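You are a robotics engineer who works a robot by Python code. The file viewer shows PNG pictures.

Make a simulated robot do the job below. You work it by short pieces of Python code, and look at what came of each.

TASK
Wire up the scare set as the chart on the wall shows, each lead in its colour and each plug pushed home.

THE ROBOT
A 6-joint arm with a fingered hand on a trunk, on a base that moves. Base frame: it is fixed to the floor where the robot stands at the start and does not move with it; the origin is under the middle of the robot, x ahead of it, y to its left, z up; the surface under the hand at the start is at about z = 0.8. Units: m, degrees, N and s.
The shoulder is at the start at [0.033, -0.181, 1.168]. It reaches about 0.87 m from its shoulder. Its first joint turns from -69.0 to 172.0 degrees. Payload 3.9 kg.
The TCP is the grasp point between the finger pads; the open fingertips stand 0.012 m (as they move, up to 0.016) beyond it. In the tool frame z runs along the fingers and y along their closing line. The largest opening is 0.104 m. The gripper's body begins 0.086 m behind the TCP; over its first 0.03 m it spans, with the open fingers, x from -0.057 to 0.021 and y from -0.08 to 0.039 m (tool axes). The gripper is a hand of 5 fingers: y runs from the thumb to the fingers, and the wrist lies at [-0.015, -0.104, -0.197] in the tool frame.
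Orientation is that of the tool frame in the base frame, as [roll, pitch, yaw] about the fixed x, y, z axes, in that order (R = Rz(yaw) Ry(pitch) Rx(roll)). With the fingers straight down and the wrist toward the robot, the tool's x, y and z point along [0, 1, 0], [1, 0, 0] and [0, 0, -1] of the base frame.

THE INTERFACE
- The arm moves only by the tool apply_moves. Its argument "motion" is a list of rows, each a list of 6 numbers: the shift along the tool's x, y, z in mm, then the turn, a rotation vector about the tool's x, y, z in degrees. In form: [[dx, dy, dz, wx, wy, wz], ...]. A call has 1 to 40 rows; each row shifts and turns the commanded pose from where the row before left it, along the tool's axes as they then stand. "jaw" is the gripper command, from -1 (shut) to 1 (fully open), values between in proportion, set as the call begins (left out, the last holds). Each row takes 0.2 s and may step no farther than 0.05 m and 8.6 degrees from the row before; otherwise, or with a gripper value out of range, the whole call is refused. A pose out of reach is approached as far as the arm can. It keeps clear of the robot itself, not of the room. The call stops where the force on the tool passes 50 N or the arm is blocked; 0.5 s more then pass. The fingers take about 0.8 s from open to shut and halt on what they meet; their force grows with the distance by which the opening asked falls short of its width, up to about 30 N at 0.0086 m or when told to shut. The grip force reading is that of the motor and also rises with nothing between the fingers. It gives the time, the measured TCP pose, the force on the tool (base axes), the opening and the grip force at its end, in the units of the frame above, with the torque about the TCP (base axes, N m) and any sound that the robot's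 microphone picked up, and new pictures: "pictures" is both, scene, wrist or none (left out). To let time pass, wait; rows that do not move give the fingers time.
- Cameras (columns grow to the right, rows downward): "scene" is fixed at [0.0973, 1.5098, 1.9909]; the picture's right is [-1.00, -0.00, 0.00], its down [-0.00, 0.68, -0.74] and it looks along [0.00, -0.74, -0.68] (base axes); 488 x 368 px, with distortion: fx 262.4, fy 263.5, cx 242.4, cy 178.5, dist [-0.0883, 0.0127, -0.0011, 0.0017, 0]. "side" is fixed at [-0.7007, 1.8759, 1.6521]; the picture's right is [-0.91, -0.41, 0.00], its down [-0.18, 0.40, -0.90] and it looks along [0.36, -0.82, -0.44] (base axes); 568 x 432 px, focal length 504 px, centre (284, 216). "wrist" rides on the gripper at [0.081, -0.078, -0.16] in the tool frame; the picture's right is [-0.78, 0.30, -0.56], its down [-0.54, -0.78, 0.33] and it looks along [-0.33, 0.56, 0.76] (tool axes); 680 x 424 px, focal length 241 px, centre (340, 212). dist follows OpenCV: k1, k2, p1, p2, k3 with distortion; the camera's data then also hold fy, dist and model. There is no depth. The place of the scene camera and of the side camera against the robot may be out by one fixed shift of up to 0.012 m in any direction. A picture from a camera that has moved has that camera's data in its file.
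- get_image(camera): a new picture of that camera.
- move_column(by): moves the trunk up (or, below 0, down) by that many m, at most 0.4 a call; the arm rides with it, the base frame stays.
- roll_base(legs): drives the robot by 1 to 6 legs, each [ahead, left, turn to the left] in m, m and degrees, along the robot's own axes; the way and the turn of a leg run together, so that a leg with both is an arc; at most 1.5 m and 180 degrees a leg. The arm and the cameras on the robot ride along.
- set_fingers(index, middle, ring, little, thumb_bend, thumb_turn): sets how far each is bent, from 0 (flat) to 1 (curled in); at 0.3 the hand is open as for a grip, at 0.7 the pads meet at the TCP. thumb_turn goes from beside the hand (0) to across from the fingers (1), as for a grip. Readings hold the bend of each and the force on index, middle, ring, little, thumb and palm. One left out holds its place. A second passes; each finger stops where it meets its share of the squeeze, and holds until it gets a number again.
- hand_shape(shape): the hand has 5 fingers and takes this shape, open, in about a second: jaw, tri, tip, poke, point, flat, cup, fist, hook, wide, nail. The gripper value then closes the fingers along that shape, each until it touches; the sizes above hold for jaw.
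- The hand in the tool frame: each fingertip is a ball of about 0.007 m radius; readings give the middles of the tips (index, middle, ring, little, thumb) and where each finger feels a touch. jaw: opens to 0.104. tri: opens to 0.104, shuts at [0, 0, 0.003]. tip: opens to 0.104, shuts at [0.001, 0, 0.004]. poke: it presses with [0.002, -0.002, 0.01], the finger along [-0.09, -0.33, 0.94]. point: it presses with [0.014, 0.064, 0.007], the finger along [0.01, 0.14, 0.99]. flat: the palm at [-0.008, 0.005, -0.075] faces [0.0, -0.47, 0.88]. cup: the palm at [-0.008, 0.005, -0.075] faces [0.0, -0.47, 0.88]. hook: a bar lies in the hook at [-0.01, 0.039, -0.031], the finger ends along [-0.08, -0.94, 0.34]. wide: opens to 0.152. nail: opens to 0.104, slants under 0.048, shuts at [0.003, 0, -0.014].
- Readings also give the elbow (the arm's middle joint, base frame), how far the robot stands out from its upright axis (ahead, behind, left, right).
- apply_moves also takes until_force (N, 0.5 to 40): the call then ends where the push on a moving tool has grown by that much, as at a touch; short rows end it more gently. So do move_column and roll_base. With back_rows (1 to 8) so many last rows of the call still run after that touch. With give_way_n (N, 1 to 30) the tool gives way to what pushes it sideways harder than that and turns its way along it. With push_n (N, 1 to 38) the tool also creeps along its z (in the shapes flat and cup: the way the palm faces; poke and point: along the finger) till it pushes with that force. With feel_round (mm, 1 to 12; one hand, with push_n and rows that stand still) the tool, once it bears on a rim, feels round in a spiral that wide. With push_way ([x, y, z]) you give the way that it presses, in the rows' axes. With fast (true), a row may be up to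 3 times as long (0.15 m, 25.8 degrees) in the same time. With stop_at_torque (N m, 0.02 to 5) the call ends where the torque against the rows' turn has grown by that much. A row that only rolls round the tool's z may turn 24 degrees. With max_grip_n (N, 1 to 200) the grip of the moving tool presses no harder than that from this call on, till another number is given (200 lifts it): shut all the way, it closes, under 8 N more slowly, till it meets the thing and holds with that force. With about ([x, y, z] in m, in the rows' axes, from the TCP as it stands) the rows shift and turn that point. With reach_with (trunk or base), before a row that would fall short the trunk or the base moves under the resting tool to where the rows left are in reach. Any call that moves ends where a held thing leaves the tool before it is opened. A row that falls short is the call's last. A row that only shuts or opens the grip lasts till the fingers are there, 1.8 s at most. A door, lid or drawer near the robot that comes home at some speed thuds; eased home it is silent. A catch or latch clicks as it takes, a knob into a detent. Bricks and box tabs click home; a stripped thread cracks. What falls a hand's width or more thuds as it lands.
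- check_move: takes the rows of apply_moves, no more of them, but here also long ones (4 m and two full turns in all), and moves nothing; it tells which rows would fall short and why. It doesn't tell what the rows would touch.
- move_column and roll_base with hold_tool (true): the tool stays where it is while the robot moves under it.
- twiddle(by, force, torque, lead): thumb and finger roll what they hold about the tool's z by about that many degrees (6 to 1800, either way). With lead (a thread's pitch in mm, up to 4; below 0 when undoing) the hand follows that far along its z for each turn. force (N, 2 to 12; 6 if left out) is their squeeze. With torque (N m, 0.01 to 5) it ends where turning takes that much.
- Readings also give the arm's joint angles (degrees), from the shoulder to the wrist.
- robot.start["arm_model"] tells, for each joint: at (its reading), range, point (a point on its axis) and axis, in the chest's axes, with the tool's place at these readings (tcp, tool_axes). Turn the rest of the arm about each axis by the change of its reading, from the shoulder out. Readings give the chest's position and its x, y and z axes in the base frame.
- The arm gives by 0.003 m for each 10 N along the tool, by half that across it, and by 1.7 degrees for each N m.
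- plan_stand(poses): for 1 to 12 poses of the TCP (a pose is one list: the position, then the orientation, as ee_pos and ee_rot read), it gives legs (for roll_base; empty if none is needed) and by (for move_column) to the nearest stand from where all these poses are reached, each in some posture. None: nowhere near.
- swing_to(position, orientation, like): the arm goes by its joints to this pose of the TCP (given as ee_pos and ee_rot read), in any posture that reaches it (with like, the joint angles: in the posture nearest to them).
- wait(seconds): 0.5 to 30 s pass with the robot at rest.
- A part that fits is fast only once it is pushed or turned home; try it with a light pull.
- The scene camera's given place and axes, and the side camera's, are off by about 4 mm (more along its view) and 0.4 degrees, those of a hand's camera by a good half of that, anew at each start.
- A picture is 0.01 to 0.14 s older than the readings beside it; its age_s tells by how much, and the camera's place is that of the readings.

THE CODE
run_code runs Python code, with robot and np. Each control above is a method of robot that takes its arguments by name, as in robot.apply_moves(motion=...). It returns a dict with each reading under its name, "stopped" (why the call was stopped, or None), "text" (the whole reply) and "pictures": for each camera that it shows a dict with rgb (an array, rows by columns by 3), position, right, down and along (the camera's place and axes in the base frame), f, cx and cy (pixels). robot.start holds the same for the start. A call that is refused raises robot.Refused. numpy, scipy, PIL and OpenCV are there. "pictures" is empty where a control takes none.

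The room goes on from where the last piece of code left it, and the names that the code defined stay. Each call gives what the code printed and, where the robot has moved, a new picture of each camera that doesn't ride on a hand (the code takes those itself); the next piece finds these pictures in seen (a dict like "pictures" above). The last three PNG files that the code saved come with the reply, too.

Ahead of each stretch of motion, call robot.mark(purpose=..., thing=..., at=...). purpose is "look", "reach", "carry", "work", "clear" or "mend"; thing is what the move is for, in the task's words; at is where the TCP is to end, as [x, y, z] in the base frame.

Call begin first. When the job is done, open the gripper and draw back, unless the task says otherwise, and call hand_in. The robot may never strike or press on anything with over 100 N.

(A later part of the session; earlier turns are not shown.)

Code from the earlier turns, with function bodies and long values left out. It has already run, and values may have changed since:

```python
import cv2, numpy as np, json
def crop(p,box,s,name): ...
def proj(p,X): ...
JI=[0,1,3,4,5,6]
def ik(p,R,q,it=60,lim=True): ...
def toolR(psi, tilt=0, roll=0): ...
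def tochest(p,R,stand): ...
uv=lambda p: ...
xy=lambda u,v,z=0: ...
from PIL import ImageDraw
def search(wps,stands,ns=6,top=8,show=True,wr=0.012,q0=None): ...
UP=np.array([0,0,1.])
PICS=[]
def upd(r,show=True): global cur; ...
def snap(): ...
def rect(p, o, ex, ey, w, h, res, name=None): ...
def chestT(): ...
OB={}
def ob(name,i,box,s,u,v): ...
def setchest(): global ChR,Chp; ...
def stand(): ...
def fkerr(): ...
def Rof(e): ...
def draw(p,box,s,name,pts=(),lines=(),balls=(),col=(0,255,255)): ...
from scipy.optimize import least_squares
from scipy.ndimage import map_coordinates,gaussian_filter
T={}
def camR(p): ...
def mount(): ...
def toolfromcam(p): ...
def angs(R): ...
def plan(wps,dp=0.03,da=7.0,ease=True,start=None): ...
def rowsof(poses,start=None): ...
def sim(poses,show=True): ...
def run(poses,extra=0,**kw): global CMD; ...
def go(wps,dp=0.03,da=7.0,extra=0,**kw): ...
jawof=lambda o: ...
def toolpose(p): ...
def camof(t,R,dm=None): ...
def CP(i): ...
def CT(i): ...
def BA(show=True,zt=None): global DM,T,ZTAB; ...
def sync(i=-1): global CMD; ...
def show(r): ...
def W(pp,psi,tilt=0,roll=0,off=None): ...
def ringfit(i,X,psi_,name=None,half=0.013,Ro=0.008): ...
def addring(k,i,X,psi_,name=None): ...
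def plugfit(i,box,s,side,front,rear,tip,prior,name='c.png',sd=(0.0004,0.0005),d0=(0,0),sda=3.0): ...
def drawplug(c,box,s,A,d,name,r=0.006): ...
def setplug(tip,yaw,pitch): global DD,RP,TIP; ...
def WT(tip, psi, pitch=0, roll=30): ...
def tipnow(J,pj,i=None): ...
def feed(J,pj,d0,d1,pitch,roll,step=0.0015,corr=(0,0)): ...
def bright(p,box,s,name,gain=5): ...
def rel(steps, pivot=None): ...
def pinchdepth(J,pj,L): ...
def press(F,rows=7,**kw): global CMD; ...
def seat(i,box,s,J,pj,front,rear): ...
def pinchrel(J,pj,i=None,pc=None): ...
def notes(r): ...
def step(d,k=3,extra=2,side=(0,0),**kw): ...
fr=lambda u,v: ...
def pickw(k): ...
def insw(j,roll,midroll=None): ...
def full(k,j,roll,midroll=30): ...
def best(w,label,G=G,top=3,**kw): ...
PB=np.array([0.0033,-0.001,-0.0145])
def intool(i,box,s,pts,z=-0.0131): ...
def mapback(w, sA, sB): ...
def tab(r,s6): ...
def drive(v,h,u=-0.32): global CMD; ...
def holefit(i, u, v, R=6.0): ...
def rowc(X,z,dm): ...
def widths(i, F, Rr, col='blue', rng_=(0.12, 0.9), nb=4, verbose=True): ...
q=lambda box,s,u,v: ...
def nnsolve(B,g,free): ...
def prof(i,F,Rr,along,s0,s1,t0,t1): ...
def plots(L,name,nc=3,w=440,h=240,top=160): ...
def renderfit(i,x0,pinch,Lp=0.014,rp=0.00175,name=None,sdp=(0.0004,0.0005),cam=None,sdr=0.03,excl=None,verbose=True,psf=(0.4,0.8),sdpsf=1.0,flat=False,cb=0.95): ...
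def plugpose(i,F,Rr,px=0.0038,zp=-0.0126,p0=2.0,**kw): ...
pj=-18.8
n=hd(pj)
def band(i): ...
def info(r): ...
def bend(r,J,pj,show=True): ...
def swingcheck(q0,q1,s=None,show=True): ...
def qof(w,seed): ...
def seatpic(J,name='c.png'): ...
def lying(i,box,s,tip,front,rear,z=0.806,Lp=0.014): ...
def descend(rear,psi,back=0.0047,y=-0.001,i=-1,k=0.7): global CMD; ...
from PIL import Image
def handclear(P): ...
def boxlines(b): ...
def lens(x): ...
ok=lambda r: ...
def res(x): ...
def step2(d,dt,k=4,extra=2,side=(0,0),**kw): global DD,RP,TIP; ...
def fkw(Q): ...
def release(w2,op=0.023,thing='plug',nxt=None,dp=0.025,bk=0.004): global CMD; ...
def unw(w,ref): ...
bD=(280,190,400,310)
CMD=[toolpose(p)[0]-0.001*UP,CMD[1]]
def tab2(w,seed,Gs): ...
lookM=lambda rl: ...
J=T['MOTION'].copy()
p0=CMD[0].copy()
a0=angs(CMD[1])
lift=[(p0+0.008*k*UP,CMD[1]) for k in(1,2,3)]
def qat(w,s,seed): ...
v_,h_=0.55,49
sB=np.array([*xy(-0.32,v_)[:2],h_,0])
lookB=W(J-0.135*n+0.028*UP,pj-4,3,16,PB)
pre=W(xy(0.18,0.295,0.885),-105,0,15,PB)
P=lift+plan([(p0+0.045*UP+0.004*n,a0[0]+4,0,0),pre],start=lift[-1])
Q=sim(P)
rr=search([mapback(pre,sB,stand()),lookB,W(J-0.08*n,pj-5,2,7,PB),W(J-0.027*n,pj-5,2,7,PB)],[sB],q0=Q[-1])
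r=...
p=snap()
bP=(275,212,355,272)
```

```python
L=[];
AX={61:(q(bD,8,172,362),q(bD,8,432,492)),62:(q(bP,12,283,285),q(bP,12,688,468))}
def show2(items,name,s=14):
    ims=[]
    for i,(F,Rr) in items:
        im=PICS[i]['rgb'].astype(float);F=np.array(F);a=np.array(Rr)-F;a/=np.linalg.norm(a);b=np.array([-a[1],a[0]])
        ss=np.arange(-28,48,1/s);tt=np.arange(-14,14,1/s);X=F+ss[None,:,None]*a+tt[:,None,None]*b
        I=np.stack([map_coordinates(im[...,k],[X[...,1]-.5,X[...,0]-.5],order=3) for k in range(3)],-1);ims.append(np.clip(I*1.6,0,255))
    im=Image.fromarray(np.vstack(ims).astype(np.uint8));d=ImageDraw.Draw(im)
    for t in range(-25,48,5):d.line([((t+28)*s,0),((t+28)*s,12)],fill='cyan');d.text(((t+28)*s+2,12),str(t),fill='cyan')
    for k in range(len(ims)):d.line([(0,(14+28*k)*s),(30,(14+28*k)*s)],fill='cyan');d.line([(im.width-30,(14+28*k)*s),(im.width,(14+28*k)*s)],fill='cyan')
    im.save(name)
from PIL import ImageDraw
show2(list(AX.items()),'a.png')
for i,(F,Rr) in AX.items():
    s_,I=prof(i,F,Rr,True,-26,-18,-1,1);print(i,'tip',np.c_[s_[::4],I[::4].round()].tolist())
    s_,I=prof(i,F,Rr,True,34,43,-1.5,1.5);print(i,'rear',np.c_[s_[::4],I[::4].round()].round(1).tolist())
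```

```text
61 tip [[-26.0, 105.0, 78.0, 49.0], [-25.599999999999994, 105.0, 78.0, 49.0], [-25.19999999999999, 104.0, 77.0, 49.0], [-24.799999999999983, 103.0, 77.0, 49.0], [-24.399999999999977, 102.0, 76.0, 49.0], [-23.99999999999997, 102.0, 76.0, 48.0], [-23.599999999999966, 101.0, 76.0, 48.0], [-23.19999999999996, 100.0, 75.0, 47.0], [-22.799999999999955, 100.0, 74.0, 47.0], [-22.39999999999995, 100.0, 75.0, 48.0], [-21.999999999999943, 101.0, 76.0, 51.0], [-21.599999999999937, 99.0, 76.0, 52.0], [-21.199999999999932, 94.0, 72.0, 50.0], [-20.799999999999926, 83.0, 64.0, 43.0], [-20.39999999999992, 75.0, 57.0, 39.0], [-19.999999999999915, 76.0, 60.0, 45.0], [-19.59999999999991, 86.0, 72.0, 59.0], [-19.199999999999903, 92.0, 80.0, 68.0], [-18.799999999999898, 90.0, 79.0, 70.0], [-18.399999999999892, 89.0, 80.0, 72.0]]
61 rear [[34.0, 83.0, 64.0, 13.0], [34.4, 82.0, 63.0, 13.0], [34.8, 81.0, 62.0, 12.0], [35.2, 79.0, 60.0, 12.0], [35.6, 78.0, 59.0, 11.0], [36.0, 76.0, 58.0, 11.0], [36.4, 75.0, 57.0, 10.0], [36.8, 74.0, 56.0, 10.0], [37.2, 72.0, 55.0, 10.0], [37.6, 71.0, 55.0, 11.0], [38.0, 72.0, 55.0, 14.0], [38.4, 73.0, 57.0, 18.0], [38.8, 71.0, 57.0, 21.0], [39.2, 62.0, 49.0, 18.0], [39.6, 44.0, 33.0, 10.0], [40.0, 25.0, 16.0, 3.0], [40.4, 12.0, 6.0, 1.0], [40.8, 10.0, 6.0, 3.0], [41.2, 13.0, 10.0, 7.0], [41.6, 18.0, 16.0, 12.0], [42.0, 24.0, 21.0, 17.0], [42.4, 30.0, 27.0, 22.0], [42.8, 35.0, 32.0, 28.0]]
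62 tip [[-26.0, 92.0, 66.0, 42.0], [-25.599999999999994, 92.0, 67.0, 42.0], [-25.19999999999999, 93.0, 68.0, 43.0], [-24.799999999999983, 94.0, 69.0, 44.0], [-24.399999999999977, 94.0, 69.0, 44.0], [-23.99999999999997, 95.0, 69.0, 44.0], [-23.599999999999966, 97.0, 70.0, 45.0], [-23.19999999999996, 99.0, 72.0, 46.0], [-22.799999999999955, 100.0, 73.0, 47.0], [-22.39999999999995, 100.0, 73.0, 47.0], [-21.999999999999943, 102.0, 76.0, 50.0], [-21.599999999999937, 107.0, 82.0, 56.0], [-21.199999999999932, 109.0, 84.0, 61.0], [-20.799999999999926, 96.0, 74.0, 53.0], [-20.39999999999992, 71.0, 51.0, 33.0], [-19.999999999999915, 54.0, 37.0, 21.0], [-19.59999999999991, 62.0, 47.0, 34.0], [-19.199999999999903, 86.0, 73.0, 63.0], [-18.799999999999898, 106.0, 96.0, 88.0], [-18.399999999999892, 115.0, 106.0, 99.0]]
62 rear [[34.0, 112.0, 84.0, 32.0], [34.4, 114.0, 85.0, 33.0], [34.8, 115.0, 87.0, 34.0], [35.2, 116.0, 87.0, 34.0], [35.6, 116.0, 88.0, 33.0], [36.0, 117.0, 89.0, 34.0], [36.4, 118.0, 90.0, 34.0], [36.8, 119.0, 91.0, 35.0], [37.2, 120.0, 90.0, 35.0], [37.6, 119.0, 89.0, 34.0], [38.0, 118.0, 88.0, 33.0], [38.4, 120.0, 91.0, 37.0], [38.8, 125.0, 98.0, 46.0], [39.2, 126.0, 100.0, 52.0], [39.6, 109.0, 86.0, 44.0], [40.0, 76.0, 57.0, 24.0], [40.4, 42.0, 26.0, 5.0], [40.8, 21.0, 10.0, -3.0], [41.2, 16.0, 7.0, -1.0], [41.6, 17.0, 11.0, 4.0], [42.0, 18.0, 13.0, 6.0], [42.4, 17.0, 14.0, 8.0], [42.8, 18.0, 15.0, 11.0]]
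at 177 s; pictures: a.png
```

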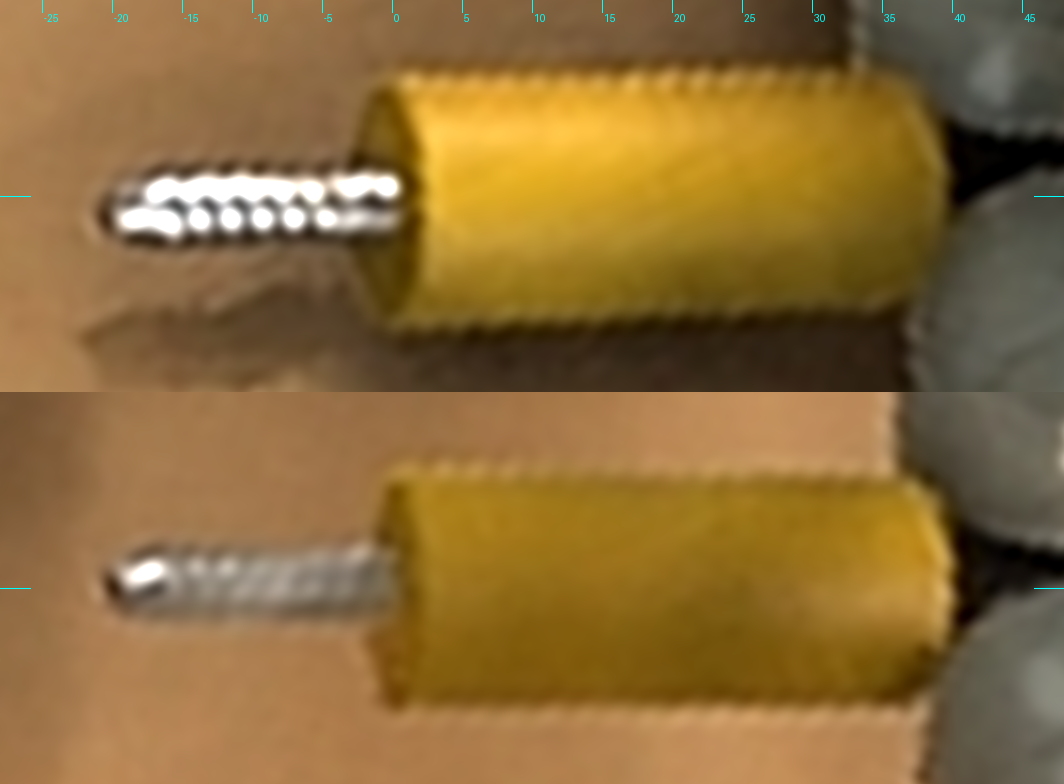

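```python
def lenmodel(i,tippx,rearedge,zr,pitch):
    # plug with its tip seen at tippx and rear silhouette on the line; returns the predicted apparent length and face width
    c=CT(i);F,Rr=AX[i];F=np.array(F);a=np.array(Rr)-F;a/=np.linalg.norm(a);b=np.array([-a[1],a[0]])
    def geo(x):
        d=np.array([1,np.tan(np.radians(x[2])),np.tan(np.radians(pitch))]);d/=np.linalg.norm(d);R0=np.array([x[0]*1e-3,x[1]*1e-3,zr])
        e1=np.cross(d,[0,0,1]);e1/=np.linalg.norm(e1);e2=np.cross(d,e1);t=np.linspace(0,6.283,200)[:,None];cr=0.006*(np.cos(t)*e1+np.sin(t)*e2)
        S_=lambda X:(proj(c,X)-F)@a;T_=lambda X:(proj(c,X)-F)@b
        Cc=R0+d*(0.042-0.00175);rad=0.00175*241.2/((Cc-c['position'])@c['along'])*1.03
        return S_(R0+cr).max(),T_(R0),T_(Cc),S_(Cc)-rad,np.ptp(S_(R0+0.028*d+cr)),R0+0.042*d,S_(R0+0.028*d+cr).max()
    s=least_squares(lambda x:[geo(x)[0]-rearedge[0],geo(x)[1]-rearedge[1],geo(x)[2]-tippx[1]],[9,-2,-5]);g=geo(s.x)
    return round(g[3],2),round(g[4],1),round(g[6],1),(g[5]*1e3).round(1),s.x.round(1)
for zr in(-0.0132,-0.014):
    for pt in(0,1):print(61,zr,pt,lenmodel(61,(-20.9,0.6),(39.7,-0.4),zr,pt))
for zr in(-0.0122,-0.013):
    for pt in(0,2,4,6,8):print(62,zr,pt,lenmodel(62,(-20.6,-0.3),(40.05,0.3),zr,pt))
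```

```text
61 -0.0132 0 (np.float64(-21.73), np.float64(5.3), np.float64(1.6), array([ 51.9,  -7.2, -13.2]), array([10.2, -2.9, -6. ]))
61 -0.0132 1 (np.float64(-21.81), np.float64(5.0), np.float64(1.3), array([ 51.9,  -6.9, -12.5]), array([10.1, -2.9, -5.5]))
61 -0.014 0 (np.float64(-22.11), np.float64(5.3), np.float64(1.4), array([ 52.3,  -7.7, -14. ]), array([10.6, -3.3, -6. ]))
61 -0.014 1 (np.float64(-22.18), np.float64(5.0), np.float64(1.1), array([ 52.3,  -7.3, -13.3]), array([10.5, -3.3, -5.5]))
62 -0.0122 0 (np.float64(-21.47), np.float64(5.3), np.float64(1.9), array([ 53.1,  -8. , -12.2]), array([11.4, -3.3, -6.4]))
62 -0.0122 2 (np.float64(-21.59), np.float64(4.6), np.float64(1.4), array([ 52.9,  -7.4, -10.7]), array([11.2, -3.3, -5.6]))
62 -0.0122 4 (np.float64(-21.61), np.float64(3.9), np.float64(1.0), array([52.7, -6.7, -9.3]), array([10.9, -3.3, -4.7]))
62 -0.0122 6 (np.float64(-21.53), np.float64(3.2), np.float64(0.7), array([52.4, -6. , -7.8]), array([10.7, -3.2, -3.8]))
62 -0.0122 8 (np.float64(-21.37), np.float64(2.6), np.float64(0.4), array([52. , -5.3, -6.4]), array([10.4, -3.2, -2.9]))
62 -0.013 0 (np.float64(-21.85), np.float64(5.3), np.float64(1.6), array([ 53.5,  -8.4, -13. ]), array([11.8, -3.7, -6.5]))
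62 -0.013 2 (np.float64(-21.96), np.float64(4.6), np.float64(1.2), array([ 53.3,  -7.8, -11.5]), array([11.6, -3.7, -5.6]))
62 -0.013 4 (np.float64(-21.98), np.float64(3.9), np.float64(0.8), array([ 53.1,  -7.1, -10.1]), array([11.3, -3.7, -4.7]))
62 -0.013 6 (np.float64(-21.9), np.float64(3.2), np.float64(0.5), array([52.8, -6.4, -8.6]), array([11.1, -3.6, -3.8]))
62 -0.013 8 (np.float64(-21.73), np.float64(2.6), np.float64(0.2), array([52.4, -5.7, -7.2]), array([10.8, -3.6, -2.9]))
at 177 s; pictures: none, as the robot has not moved
```

```python
setplug((52.0,-6.5,-8.8),-4.3,4.9);J=T['MOTION'].copy();roll=7
sync(62)
w=WT(J-0.030*n,pj,0,roll);print(w)
robot.mark(purpose='carry',thing='yellow plug',at=WT(J+0.014*n,pj,0,roll)[0].tolist())
wm=WT(J-0.055*n+0.007*UP,pj,0,roll+2)
r=go([wm,w],dp=0.018);notes(r);show(r)
p=snap();tipnow(J,pj,-1);crop(p,bP,12,'a.png');Image.fromarray(p['rgb']).resize((1360,848),Image.LANCZOS).save('b.png');print(proj(CP(-1),J),[proj(CP(i),T[k]) for k in('ctA','ctB') for i in(62,63)])
AX[63]=AX[62];show2([(i,AX[i]) for i in(62,63)],'c.png')
```

```text
(array([0.9591, 0.2046, 0.8365]), np.float64(-23.118109645654943), np.float64(4.360541765929497), np.float64(7.163219209203814))
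rows 5 min margin,sv,room,own [22.7425  0.0591  0.1025  0.1479] max step 8.5 end [  -2.   57.   59. -141.   92.  -39.]
t 178.3 stop None pos [0.9587, 0.2058, 0.8354] rot [-172.6, -4.1, -23.8] F [1.0, 0.3, 0.1] T [-0.01, 0.0, 0.0] open 0.0016 grip 4.6 q [-2.1, 57.4, 0.0, 60.1, -140.8, 92.5, -38.8] 
  meas-cmd mm [-0.4  1.2 -1.1] angs [-23.3   4.1   7.4] tips [[0.0036, 0.0068, -0.0137], [-0.0082, -0.003, -0.0563], [0.0032, -0.0094, -0.0152]] ff [3.7, 0.0, 0.0, 0.0, 3.2, 0.0]
{'finger forces': [3.7, 0.0, 0.0, 0.0, 3.2, 0.0], 'touch': [[0.0041, 0.0028, -0.0133], None, None, None, [0.0038, -0.0045, -0.0129]], 'mean force': None, 'bend': [0.75, 0.99, 1.0, 1.0, 0.5, 1.0]} [[0.0036, 0.0068, -0.0137], [0.0032, -0.0094, -0.0152]]
pic 63
  tip vs jack: depth -31.1 left -0.5 up -0.8 | axis yaw -0.1 pitch -0.2 | F along 0.8 left 0.6 up 0.1
[234.2977 206.4854] [array([231.4732, 152.1944]), array([281.9719, 179.909 ]), array([218.4561, 173.1661]), array([270.7944, 201.2021])]
at 178 s; pictures: scene, side, a.png, b.png, c.png
```

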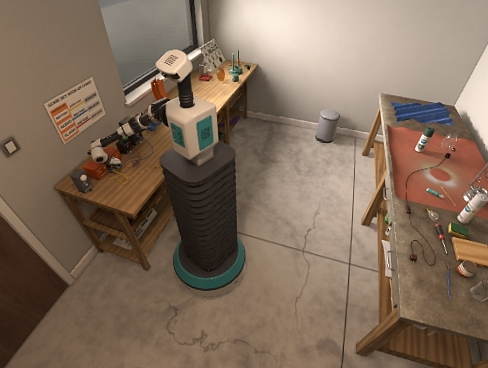

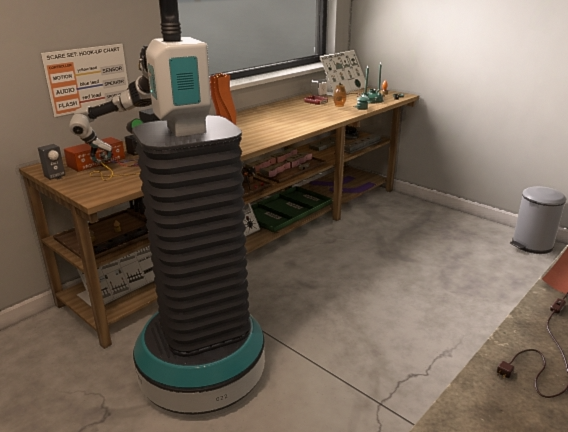

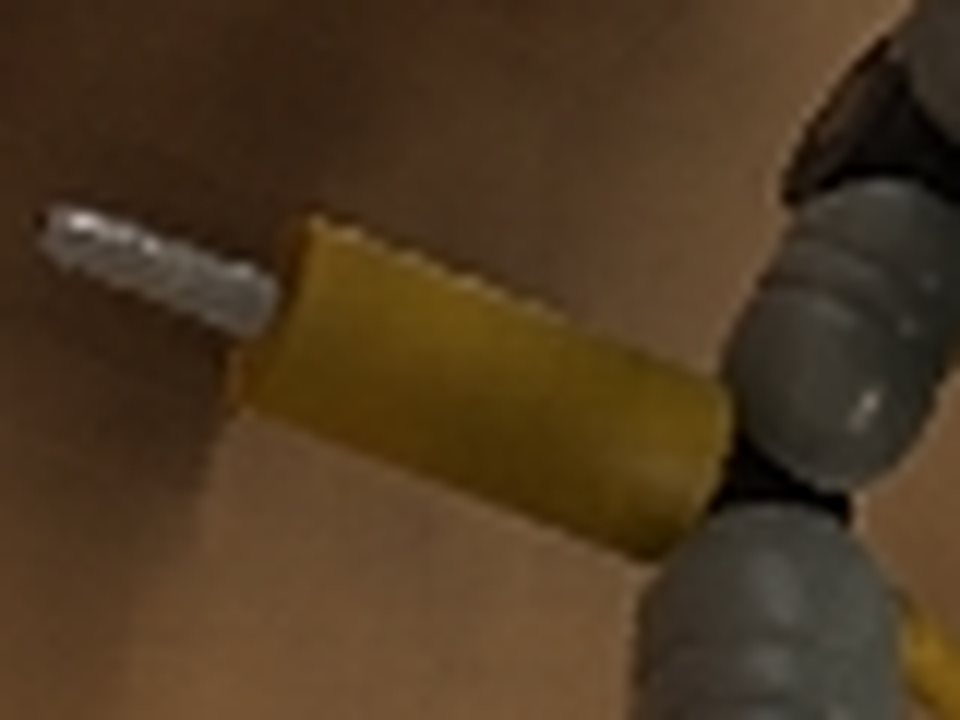

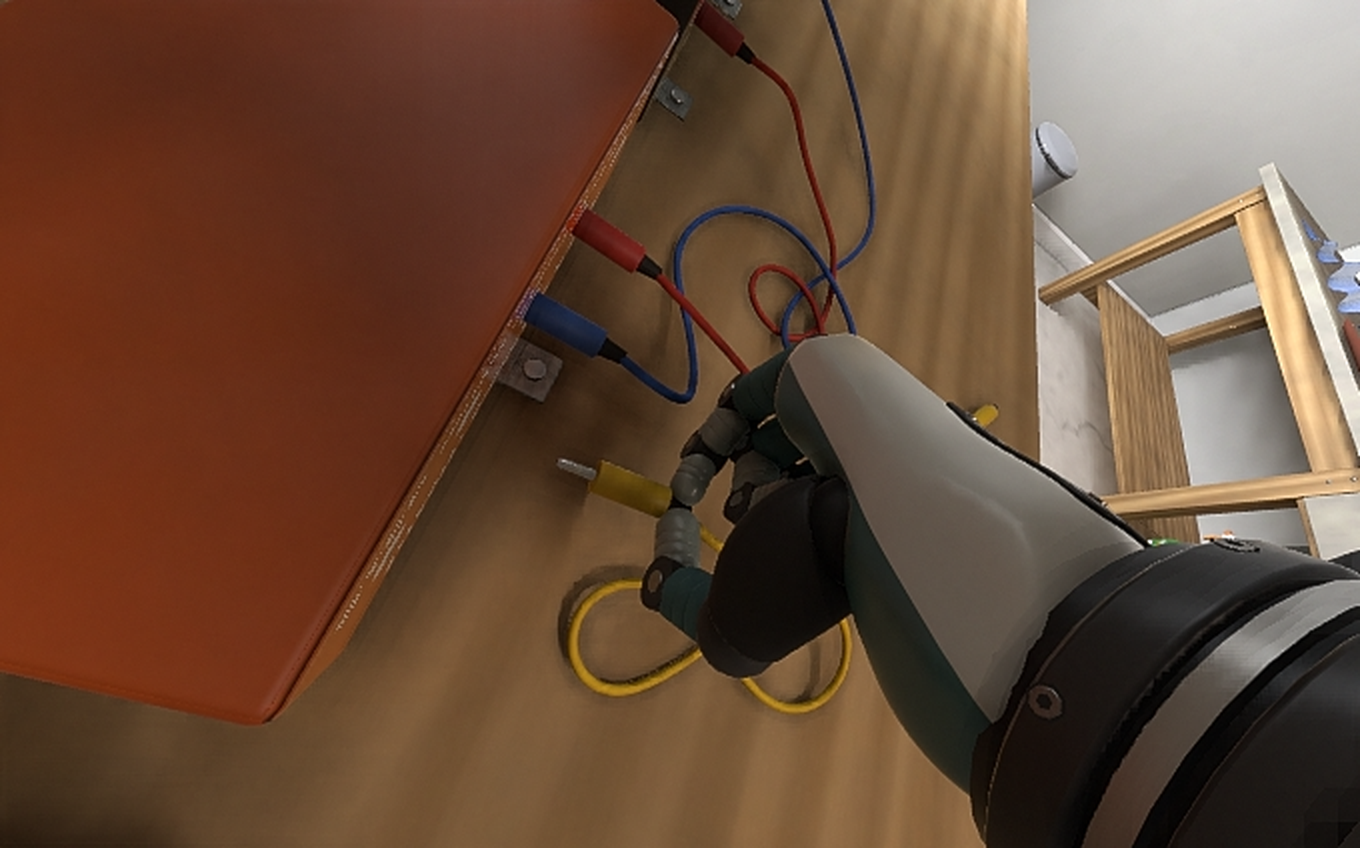

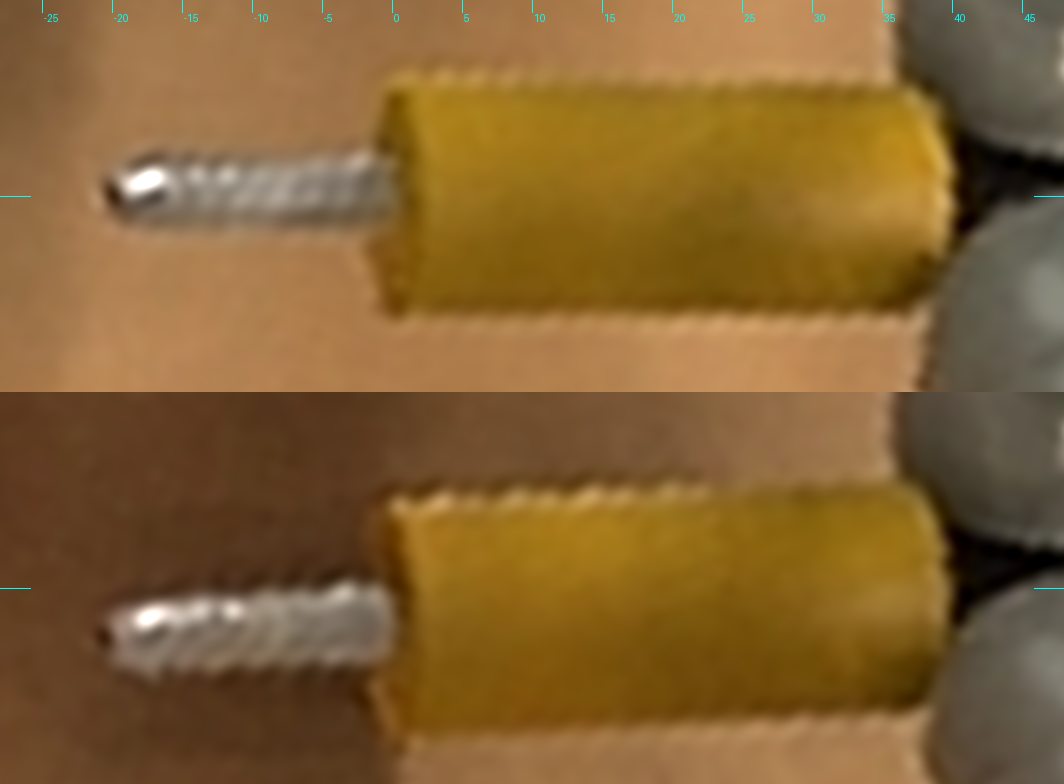

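```python
for p0_ in(2,5,8,11):
    A,d,x=plugpose(63,q(bP,12,268,312),q(bP,12,682,475),p0=p0_,zp=-0.0127,sdr=0.15,psf=(0.42,0.6),sdpsf=0.3)
for zr in(-0.0115,-0.0122):
    for pt in(4,6,8,10):print(63,zr,pt,lenmodel(63,(-20.8,3.0),(39.8,0.9),zr,pt))
AX2={61:AX[61],62:AX[62],63:(q(bP,12,268,312),q(bP,12,682,475))}
L=[]
for i,(F,Rr) in AX2.items():
    for t0,t1 in[(-5.5,-3.5),(3.5,5.5)]:L.append(('%d t%.1f'%(i,t0),*prof(i,F,Rr,True,-6,6,t0,t1)))
plots(L,'a.png',nc=2,w=560,h=280)
bT=(255,170,295,210);crop(PICS[63],bT,20,'b.png');bT2=(195,140,240,185);crop(PICS[62],bT2,20,'c.png')
```

```text
63 front x 38.7 yaw -8.6 pitch 4.2 pinch -2.6 -14.0 r 5.82 psf 0.41 0.63 L 13.9 | sd pitch 0.2 tip [ 52.5 -10.  -10.4] rms 1.6
63 front x 38.1 yaw -7.6 pitch 6.1 pinch -2.6 -13.7 r 5.84 psf 0.41 0.64 L 13.9 | sd pitch 0.3 tip [51.9 -9.  -8.6] rms 1.5
63 front x 37.8 yaw -6.7 pitch 8.0 pinch -2.7 -13.8 r 5.86 psf 0.41 0.65 L 13.9 | sd pitch 0.3 tip [51.5 -8.3 -7.1] rms 1.5
63 front x 37.4 yaw -5.8 pitch 9.9 pinch -2.8 -13.9 r 5.87 psf 0.41 0.66 L 13.9 | sd pitch 0.3 tip [51.1 -7.6 -5.6] rms 1.6
63 -0.0115 4 (np.float64(-21.76), np.float64(4.2), np.float64(1.0), array([52.5, -8.8, -8.6]), array([10.9, -3.4, -7.4]))
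63 -0.0115 6 (np.float64(-21.74), np.float64(3.5), np.float64(0.7), array([52.2, -8.2, -7.1]), array([10.7, -3.4, -6.6]))
63 -0.0115 8 (np.float64(-21.62), np.float64(2.9), np.float64(0.4), array([51.9, -7.5, -5.7]), array([10.5, -3.4, -5.7]))
63 -0.0115 10 (np.float64(-21.42), np.float64(2.2), np.float64(0.1), array([51.5, -6.8, -4.2]), array([10.2, -3.3, -4.8]))
63 -0.0122 4 (np.float64(-22.08), np.float64(4.2), np.float64(0.8), array([52.8, -9.2, -9.3]), array([11.3, -3.8, -7.4]))
63 -0.0122 6 (np.float64(-22.06), np.float64(3.5), np.float64(0.5), array([52.6, -8.5, -7.8]), array([11.1, -3.8, -6.5]))
63 -0.0122 8 (np.float64(-21.94), np.float64(2.9), np.float64(0.2), array([52.2, -7.8, -6.4]), array([10.8, -3.7, -5.7]))
63 -0.0122 10 (np.float64(-21.73), np.float64(2.2), np.float64(-0.1), array([51.8, -7.2, -4.9]), array([10.6, -3.7, -4.8]))
at 178 s; pictures: a.png, b.png, c.png
```

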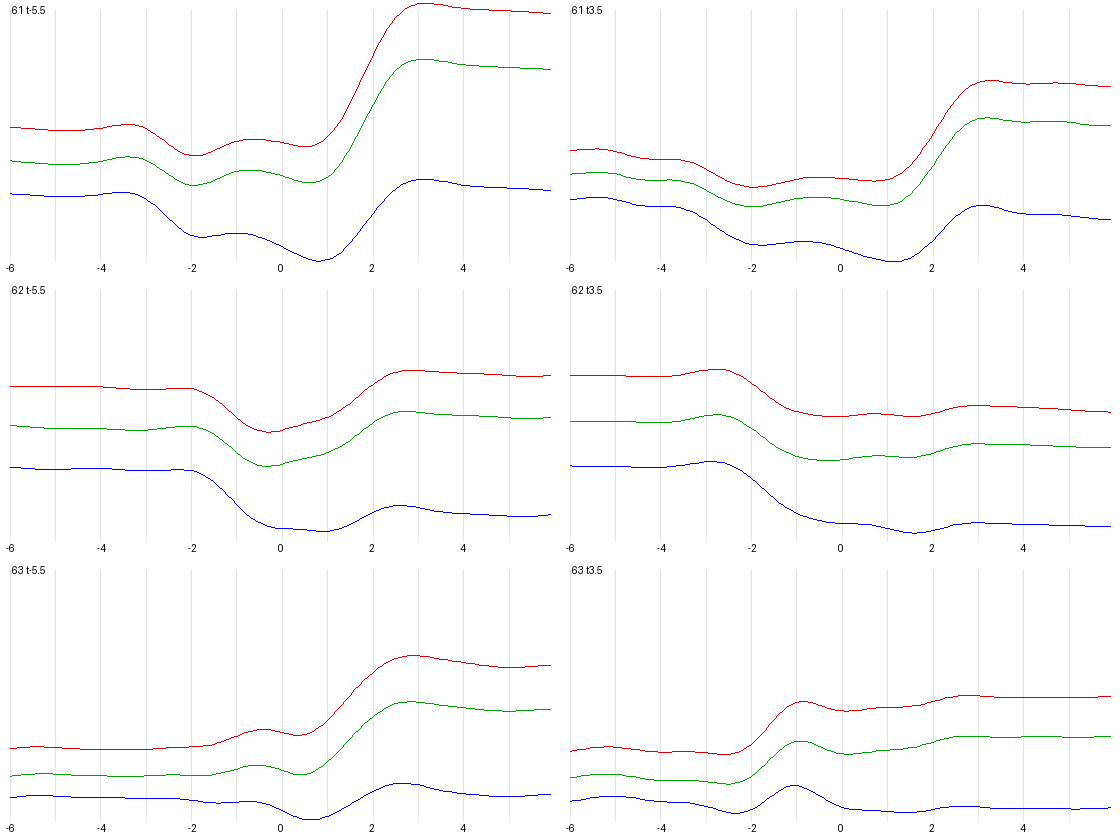

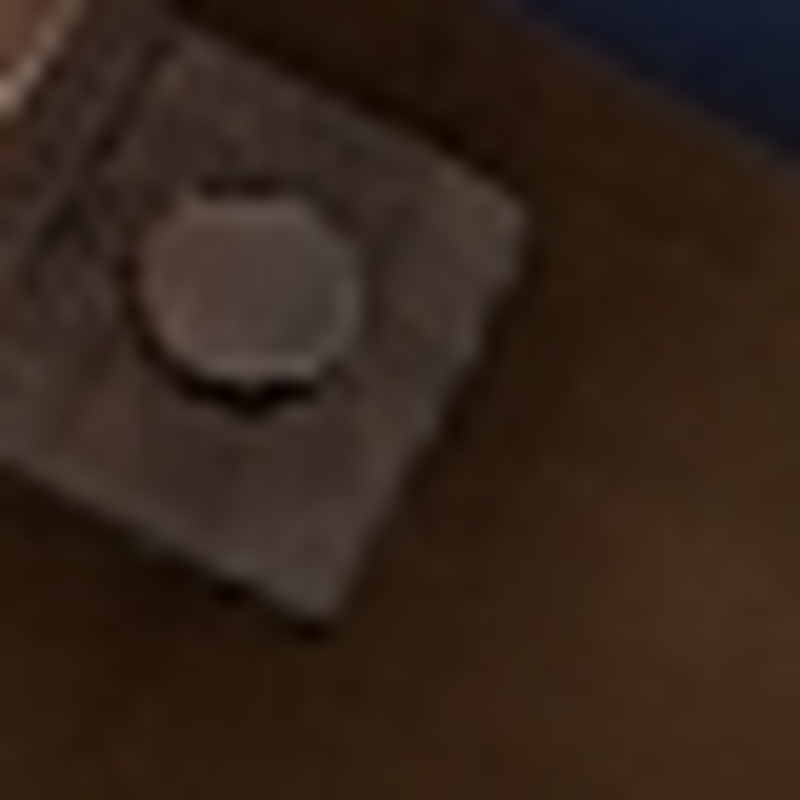

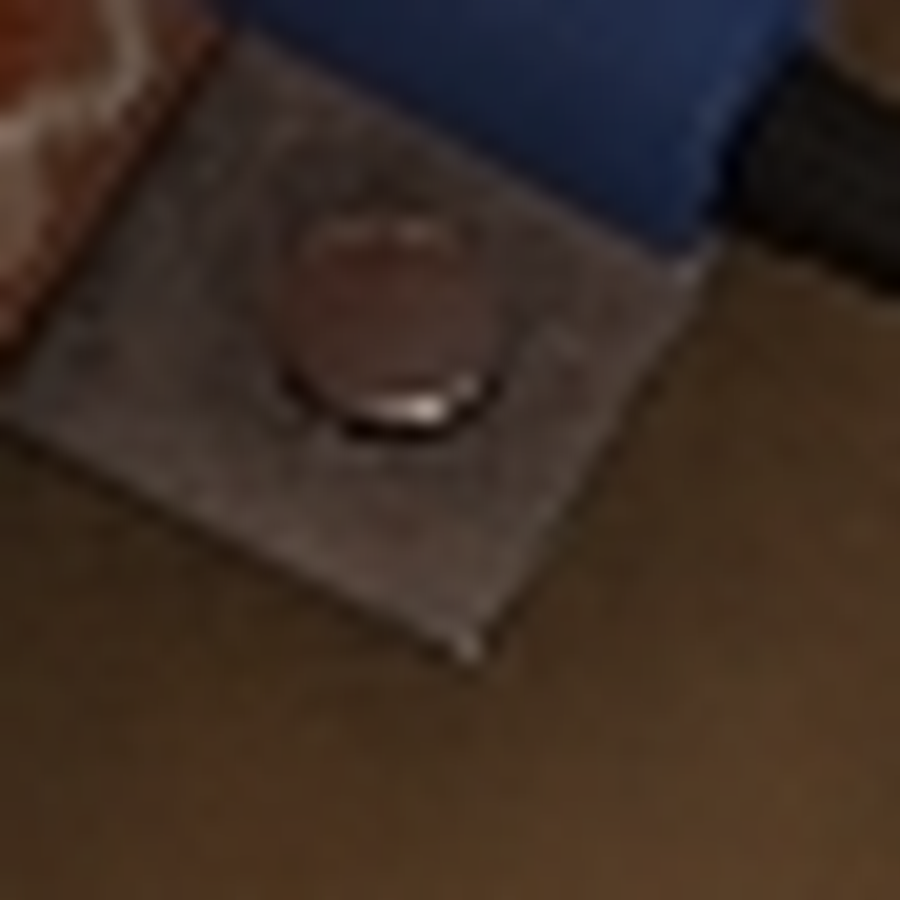

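```python
ob('ctA',63,bT,20,533,207);ob('ctB',63,bT,20,333,630);ob('ctB',62,bT2,20,478,665)
BA(show=['MOTION','ctA','ctB'],zt=(0.7999,0.0005))
J=T['MOTION'].copy();setplug((52.1,-8.6,-8.1),-6.9,5.6);tipnow(J,pj,63)
t_,R_=PICS[63]['pose'];print((t_-CMD[0])*1e3);CMD=[CMD[0]+0.8*(t_-CMD[0]),R_.copy()]
robot.mark(purpose='work',thing='yellow plug into MOTION',at=WT(J+0.014*n,pj,0,roll)[0].tolist())
P=plan([WT(J-0.008*n,pj,0,roll)],dp=0.006,ease=False)+feed(J,pj,-0.008,0.007,0,roll);assert sim(P) is not None
r=run(P,until_force=2);notes(r);show(r);tipnow(J,pj);bend(r,J,pj)
p=snap();tipnow(J,pj,-1);crop(p,(240,150,400,290),7,'a.png');AX[64]=AX[62];show2([(i,AX[i]) for i in(63,64)],'c.png')
```

```text
cost 35.6 n 171 mount mm [ 0.1 -1.5  2.1] deg [-0.12  0.14 -0.03] sd [0.4 0.4 0.6] table 0.8001 0.4
MOTION [1.0365 0.1793 0.85  ] [0.3 0.3 0.6] [(33, -0.1, -0.1), (1, 0.0, -0.1), (2, -0.2, 0.1), (40, 0.0, -0.0), (41, 0.1, -0.1), (45, -0.0, 0.0), (62, 0.0, -0.0)]
ctA [0.9979 0.1327 0.8018] [0.3 0.3 0.8] [(33, 0.2, 0.0), (34, -0.3, -0.0), (35, 0.1, 0.1), (45, -0.0, -0.0), (46, -0.1, -0.1), (63, 0.2, -0.0)]
ctB [1.0053 0.1544 0.8009] [0.3 0.3 0.9] [(33, -0.0, 0.2), (34, 0.4, 0.0), (63, -0.3, -0.1), (62, -0.1, -0.1)]
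  tip vs jack: depth -30.6 left 1.5 up -1.1 | axis yaw 2.5 pitch -0.6 | F along 0.8 left 0.6 up 0.1
[-1.1091 -0.1206 -0.531 ]
rows 14 min margin,sv,room,own [16.3914  0.0608  0.0781  0.1446] max step 2.6 end [   9.   55.   46. -148.   90.  -46.]
t 180.3 stop stopped in row 7: the force on the tool changed by as much as was asked; the commanded pose now lies on the row's line, as far along as the tool got pos [0.9815, 0.2004, 0.8363] rot [-172.4, -5.1, -26.6] F [-1.5, 0.2, 0.1] T [-0.01, -0.04, -0.06] open 0.002 grip 6.7 q [4.2, 56.0, 0.0, 52.7, -144.7, 91.8, -41.2] 
  meas-cmd mm [-12.4   7.4  -0.3] angs [-25.9   5.1   7.6] tips [[0.0039, 0.0062, -0.0144], [-0.0083, -0.0025, -0.0589], [0.0032, -0.0094, -0.0152]] ff [4.9, 0.1, 0.0, 0.0, 4.4, 0.0]
  NOTE ["stopped in row 7: the force on the tool changed by as much as was asked; the commanded pose now lies on the row's line, as far along as the tool got"]
{'finger forces': [4.9, 0.1, 0.0, 0.0, 4.4, 0.0], 'touch': [[0.0037, 0.0019, -0.0134], None, None, None, [0.0042, -0.0045, -0.0133]], 'mean force': None, 'bend': [0.76, 1.0, 1.0, 1.0, 0.5, 1.0]} [[0.0039, 0.0062, -0.0144], [0.0032, -0.0094, -0.0152]]
  tip vs jack: depth -7.2 left 2.7 up 0.1 | axis yaw -0.3 pitch 0.5 | F along -1.5 left -0.3 up 0.1
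  F along -1.5 left -0.3 up 0.1 | moment at the hole: about left -0.014 about up -0.038
pic 64
  tip vs jack: depth -7.3 left 1.8 up 0.9 | axis yaw -0.2 pitch 0.4 | F along -1.5 left -0.3 up 0.1
at 180 s; pictures: scene, side, a.png, c.png
```

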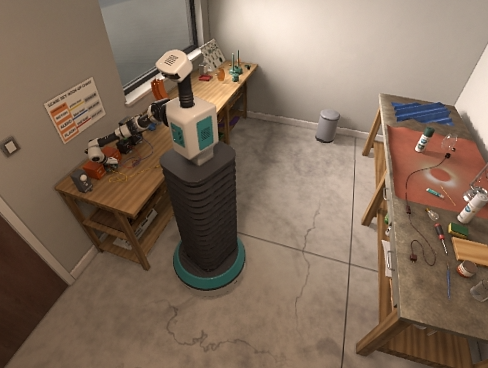

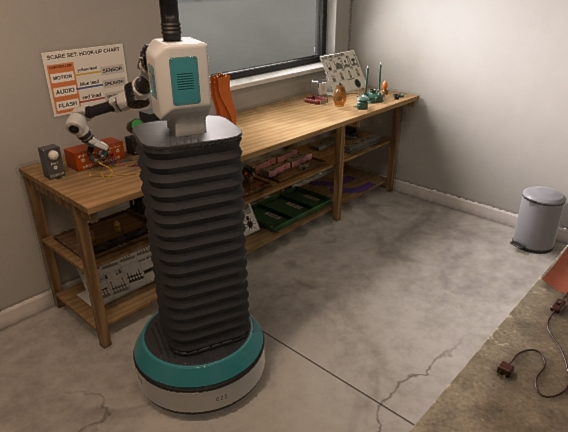

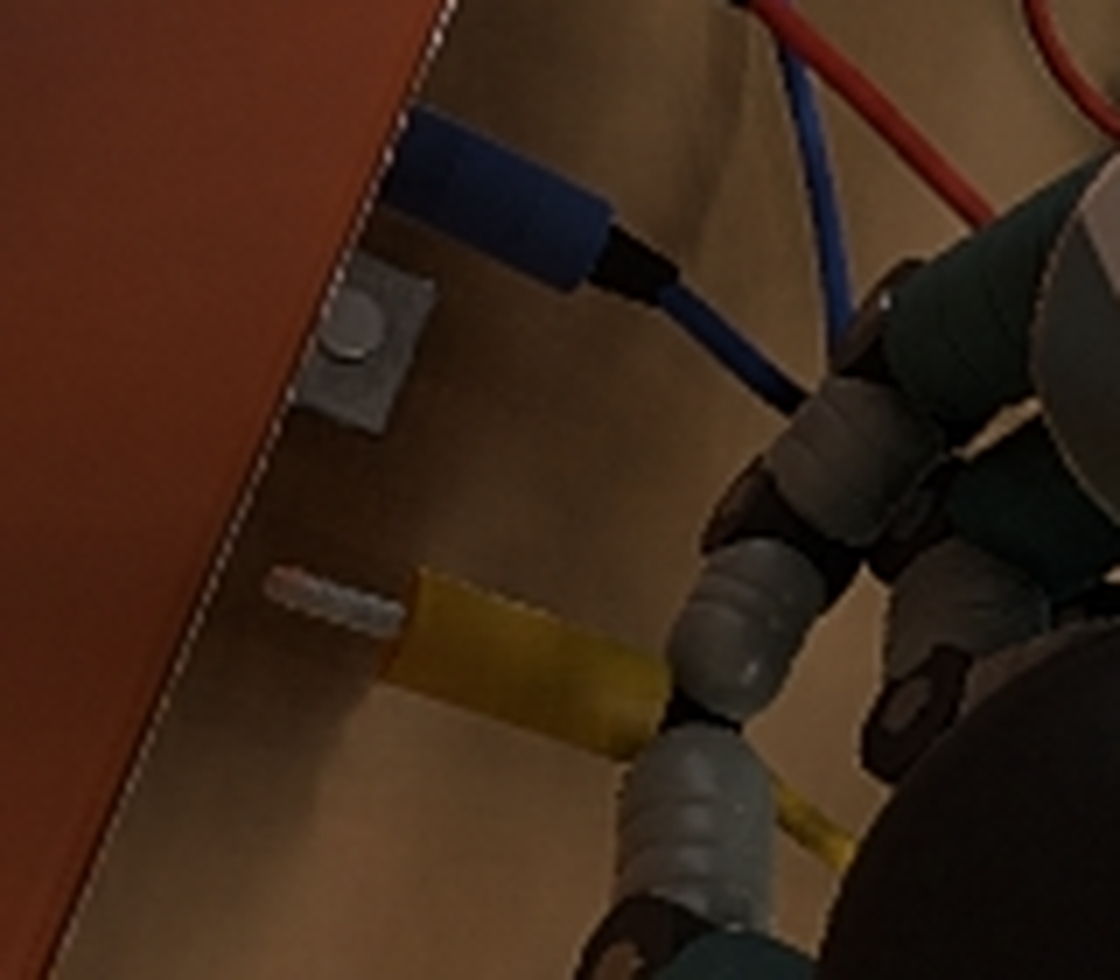

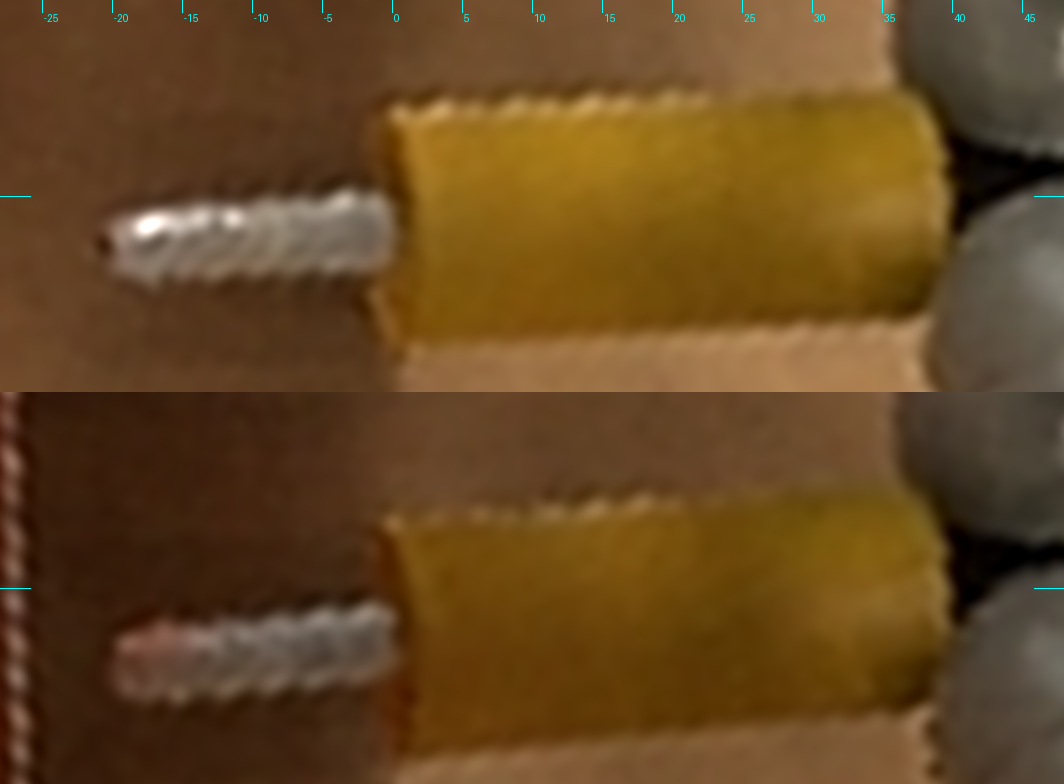

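```python
r=upd(robot.wait(seconds=0.6));show(r);tipnow(J,pj);print(r['text'])
p=snap();crop(p,(240,150,400,290),7,'a.png');AX[65]=AX[62];show2([(i,AX[i]) for i in(64,65)],'c.png');Image.fromarray(p['rgb']).resize((1360,848),Image.LANCZOS).save('b.png')
```

```text
t 180.9 stop None pos [0.9813, 0.1999, 0.8365] rot [-172.4, -5.1, -26.6] F [-1.5, 1.7, -0.6] T [-0.01, -0.03, -0.05] open 0.0021 grip 6.6 q [4.0, 56.1, 0.0, 52.8, -144.5, 91.8, -41.2] 
{'finger forces': [4.8, 0.0, 0.1, 0.0, 4.5, 0.0], 'touch': [[0.004, 0.0017, -0.013], None, None, None, [0.0043, -0.0049, -0.0126]], 'mean force': [-1.47, 0.68, -0.27], 'bend': [0.76, 1.0, 1.0, 1.0, 0.5, 1.0]} [[0.0039, 0.0062, -0.0144], [0.0032, -0.0094, -0.0152]]
  tip vs jack: depth -7.3 left 2.2 up 0.3 | axis yaw -0.3 pitch 0.5 | F along -1.6 left 0.2 up -0.3
time_s: 180.9
ee_pos: [0.9813, 0.1999, 0.8365]
ee_rot: [-172.4, -5.1, -26.6]
contact_force: [-1.5, 1.7, -0.6]
mean force: [-1.47, 0.68, -0.27]
wrist_torque: [-0.01, -0.03, -0.05]
opening: 0.0021
grip_force: 6.6
shape: nail
bend: [0.76, 1.0, 1.0, 1.0, 0.5, 1.0]
finger forces: [4.8, 0.0, 0.1, 0.0, 4.5, 0.0]
fingertips: [[0.0039, 0.0062, -0.0144], [-0.0083, -0.0025, -0.0589], [-0.0258, -0.0036, -0.0649], [-0.0369, -0.0062, -0.0698], [0.0032, -0.0094, -0.0152]]
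touch: [[0.004, 0.0017, -0.013], -, -, -, [0.0043, -0.0049, -0.0126]]
joint angles: [4.0, 56.1, 0.0, 52.8, -144.5, 91.8, -41.2]
elbow: [0.7261, 0.1728, 1.1707]
trunk travel left (down, up): [-0.456, 0.001]
robot x, y, heading: [0.347, 0.4316, 49.3]
stands out: [0.363, 0.326, 0.284, 0.683]
chest position: [0.3313, 0.403, 1.3525]
chest axes: [[0.6517, 0.7585, 0.0001], [-0.7585, 0.6516, 0.0042], [0.0031, -0.0028, 1.0]]
pic 65
at 181 s; pictures: scene, side, a.png, c.png, b.png
```

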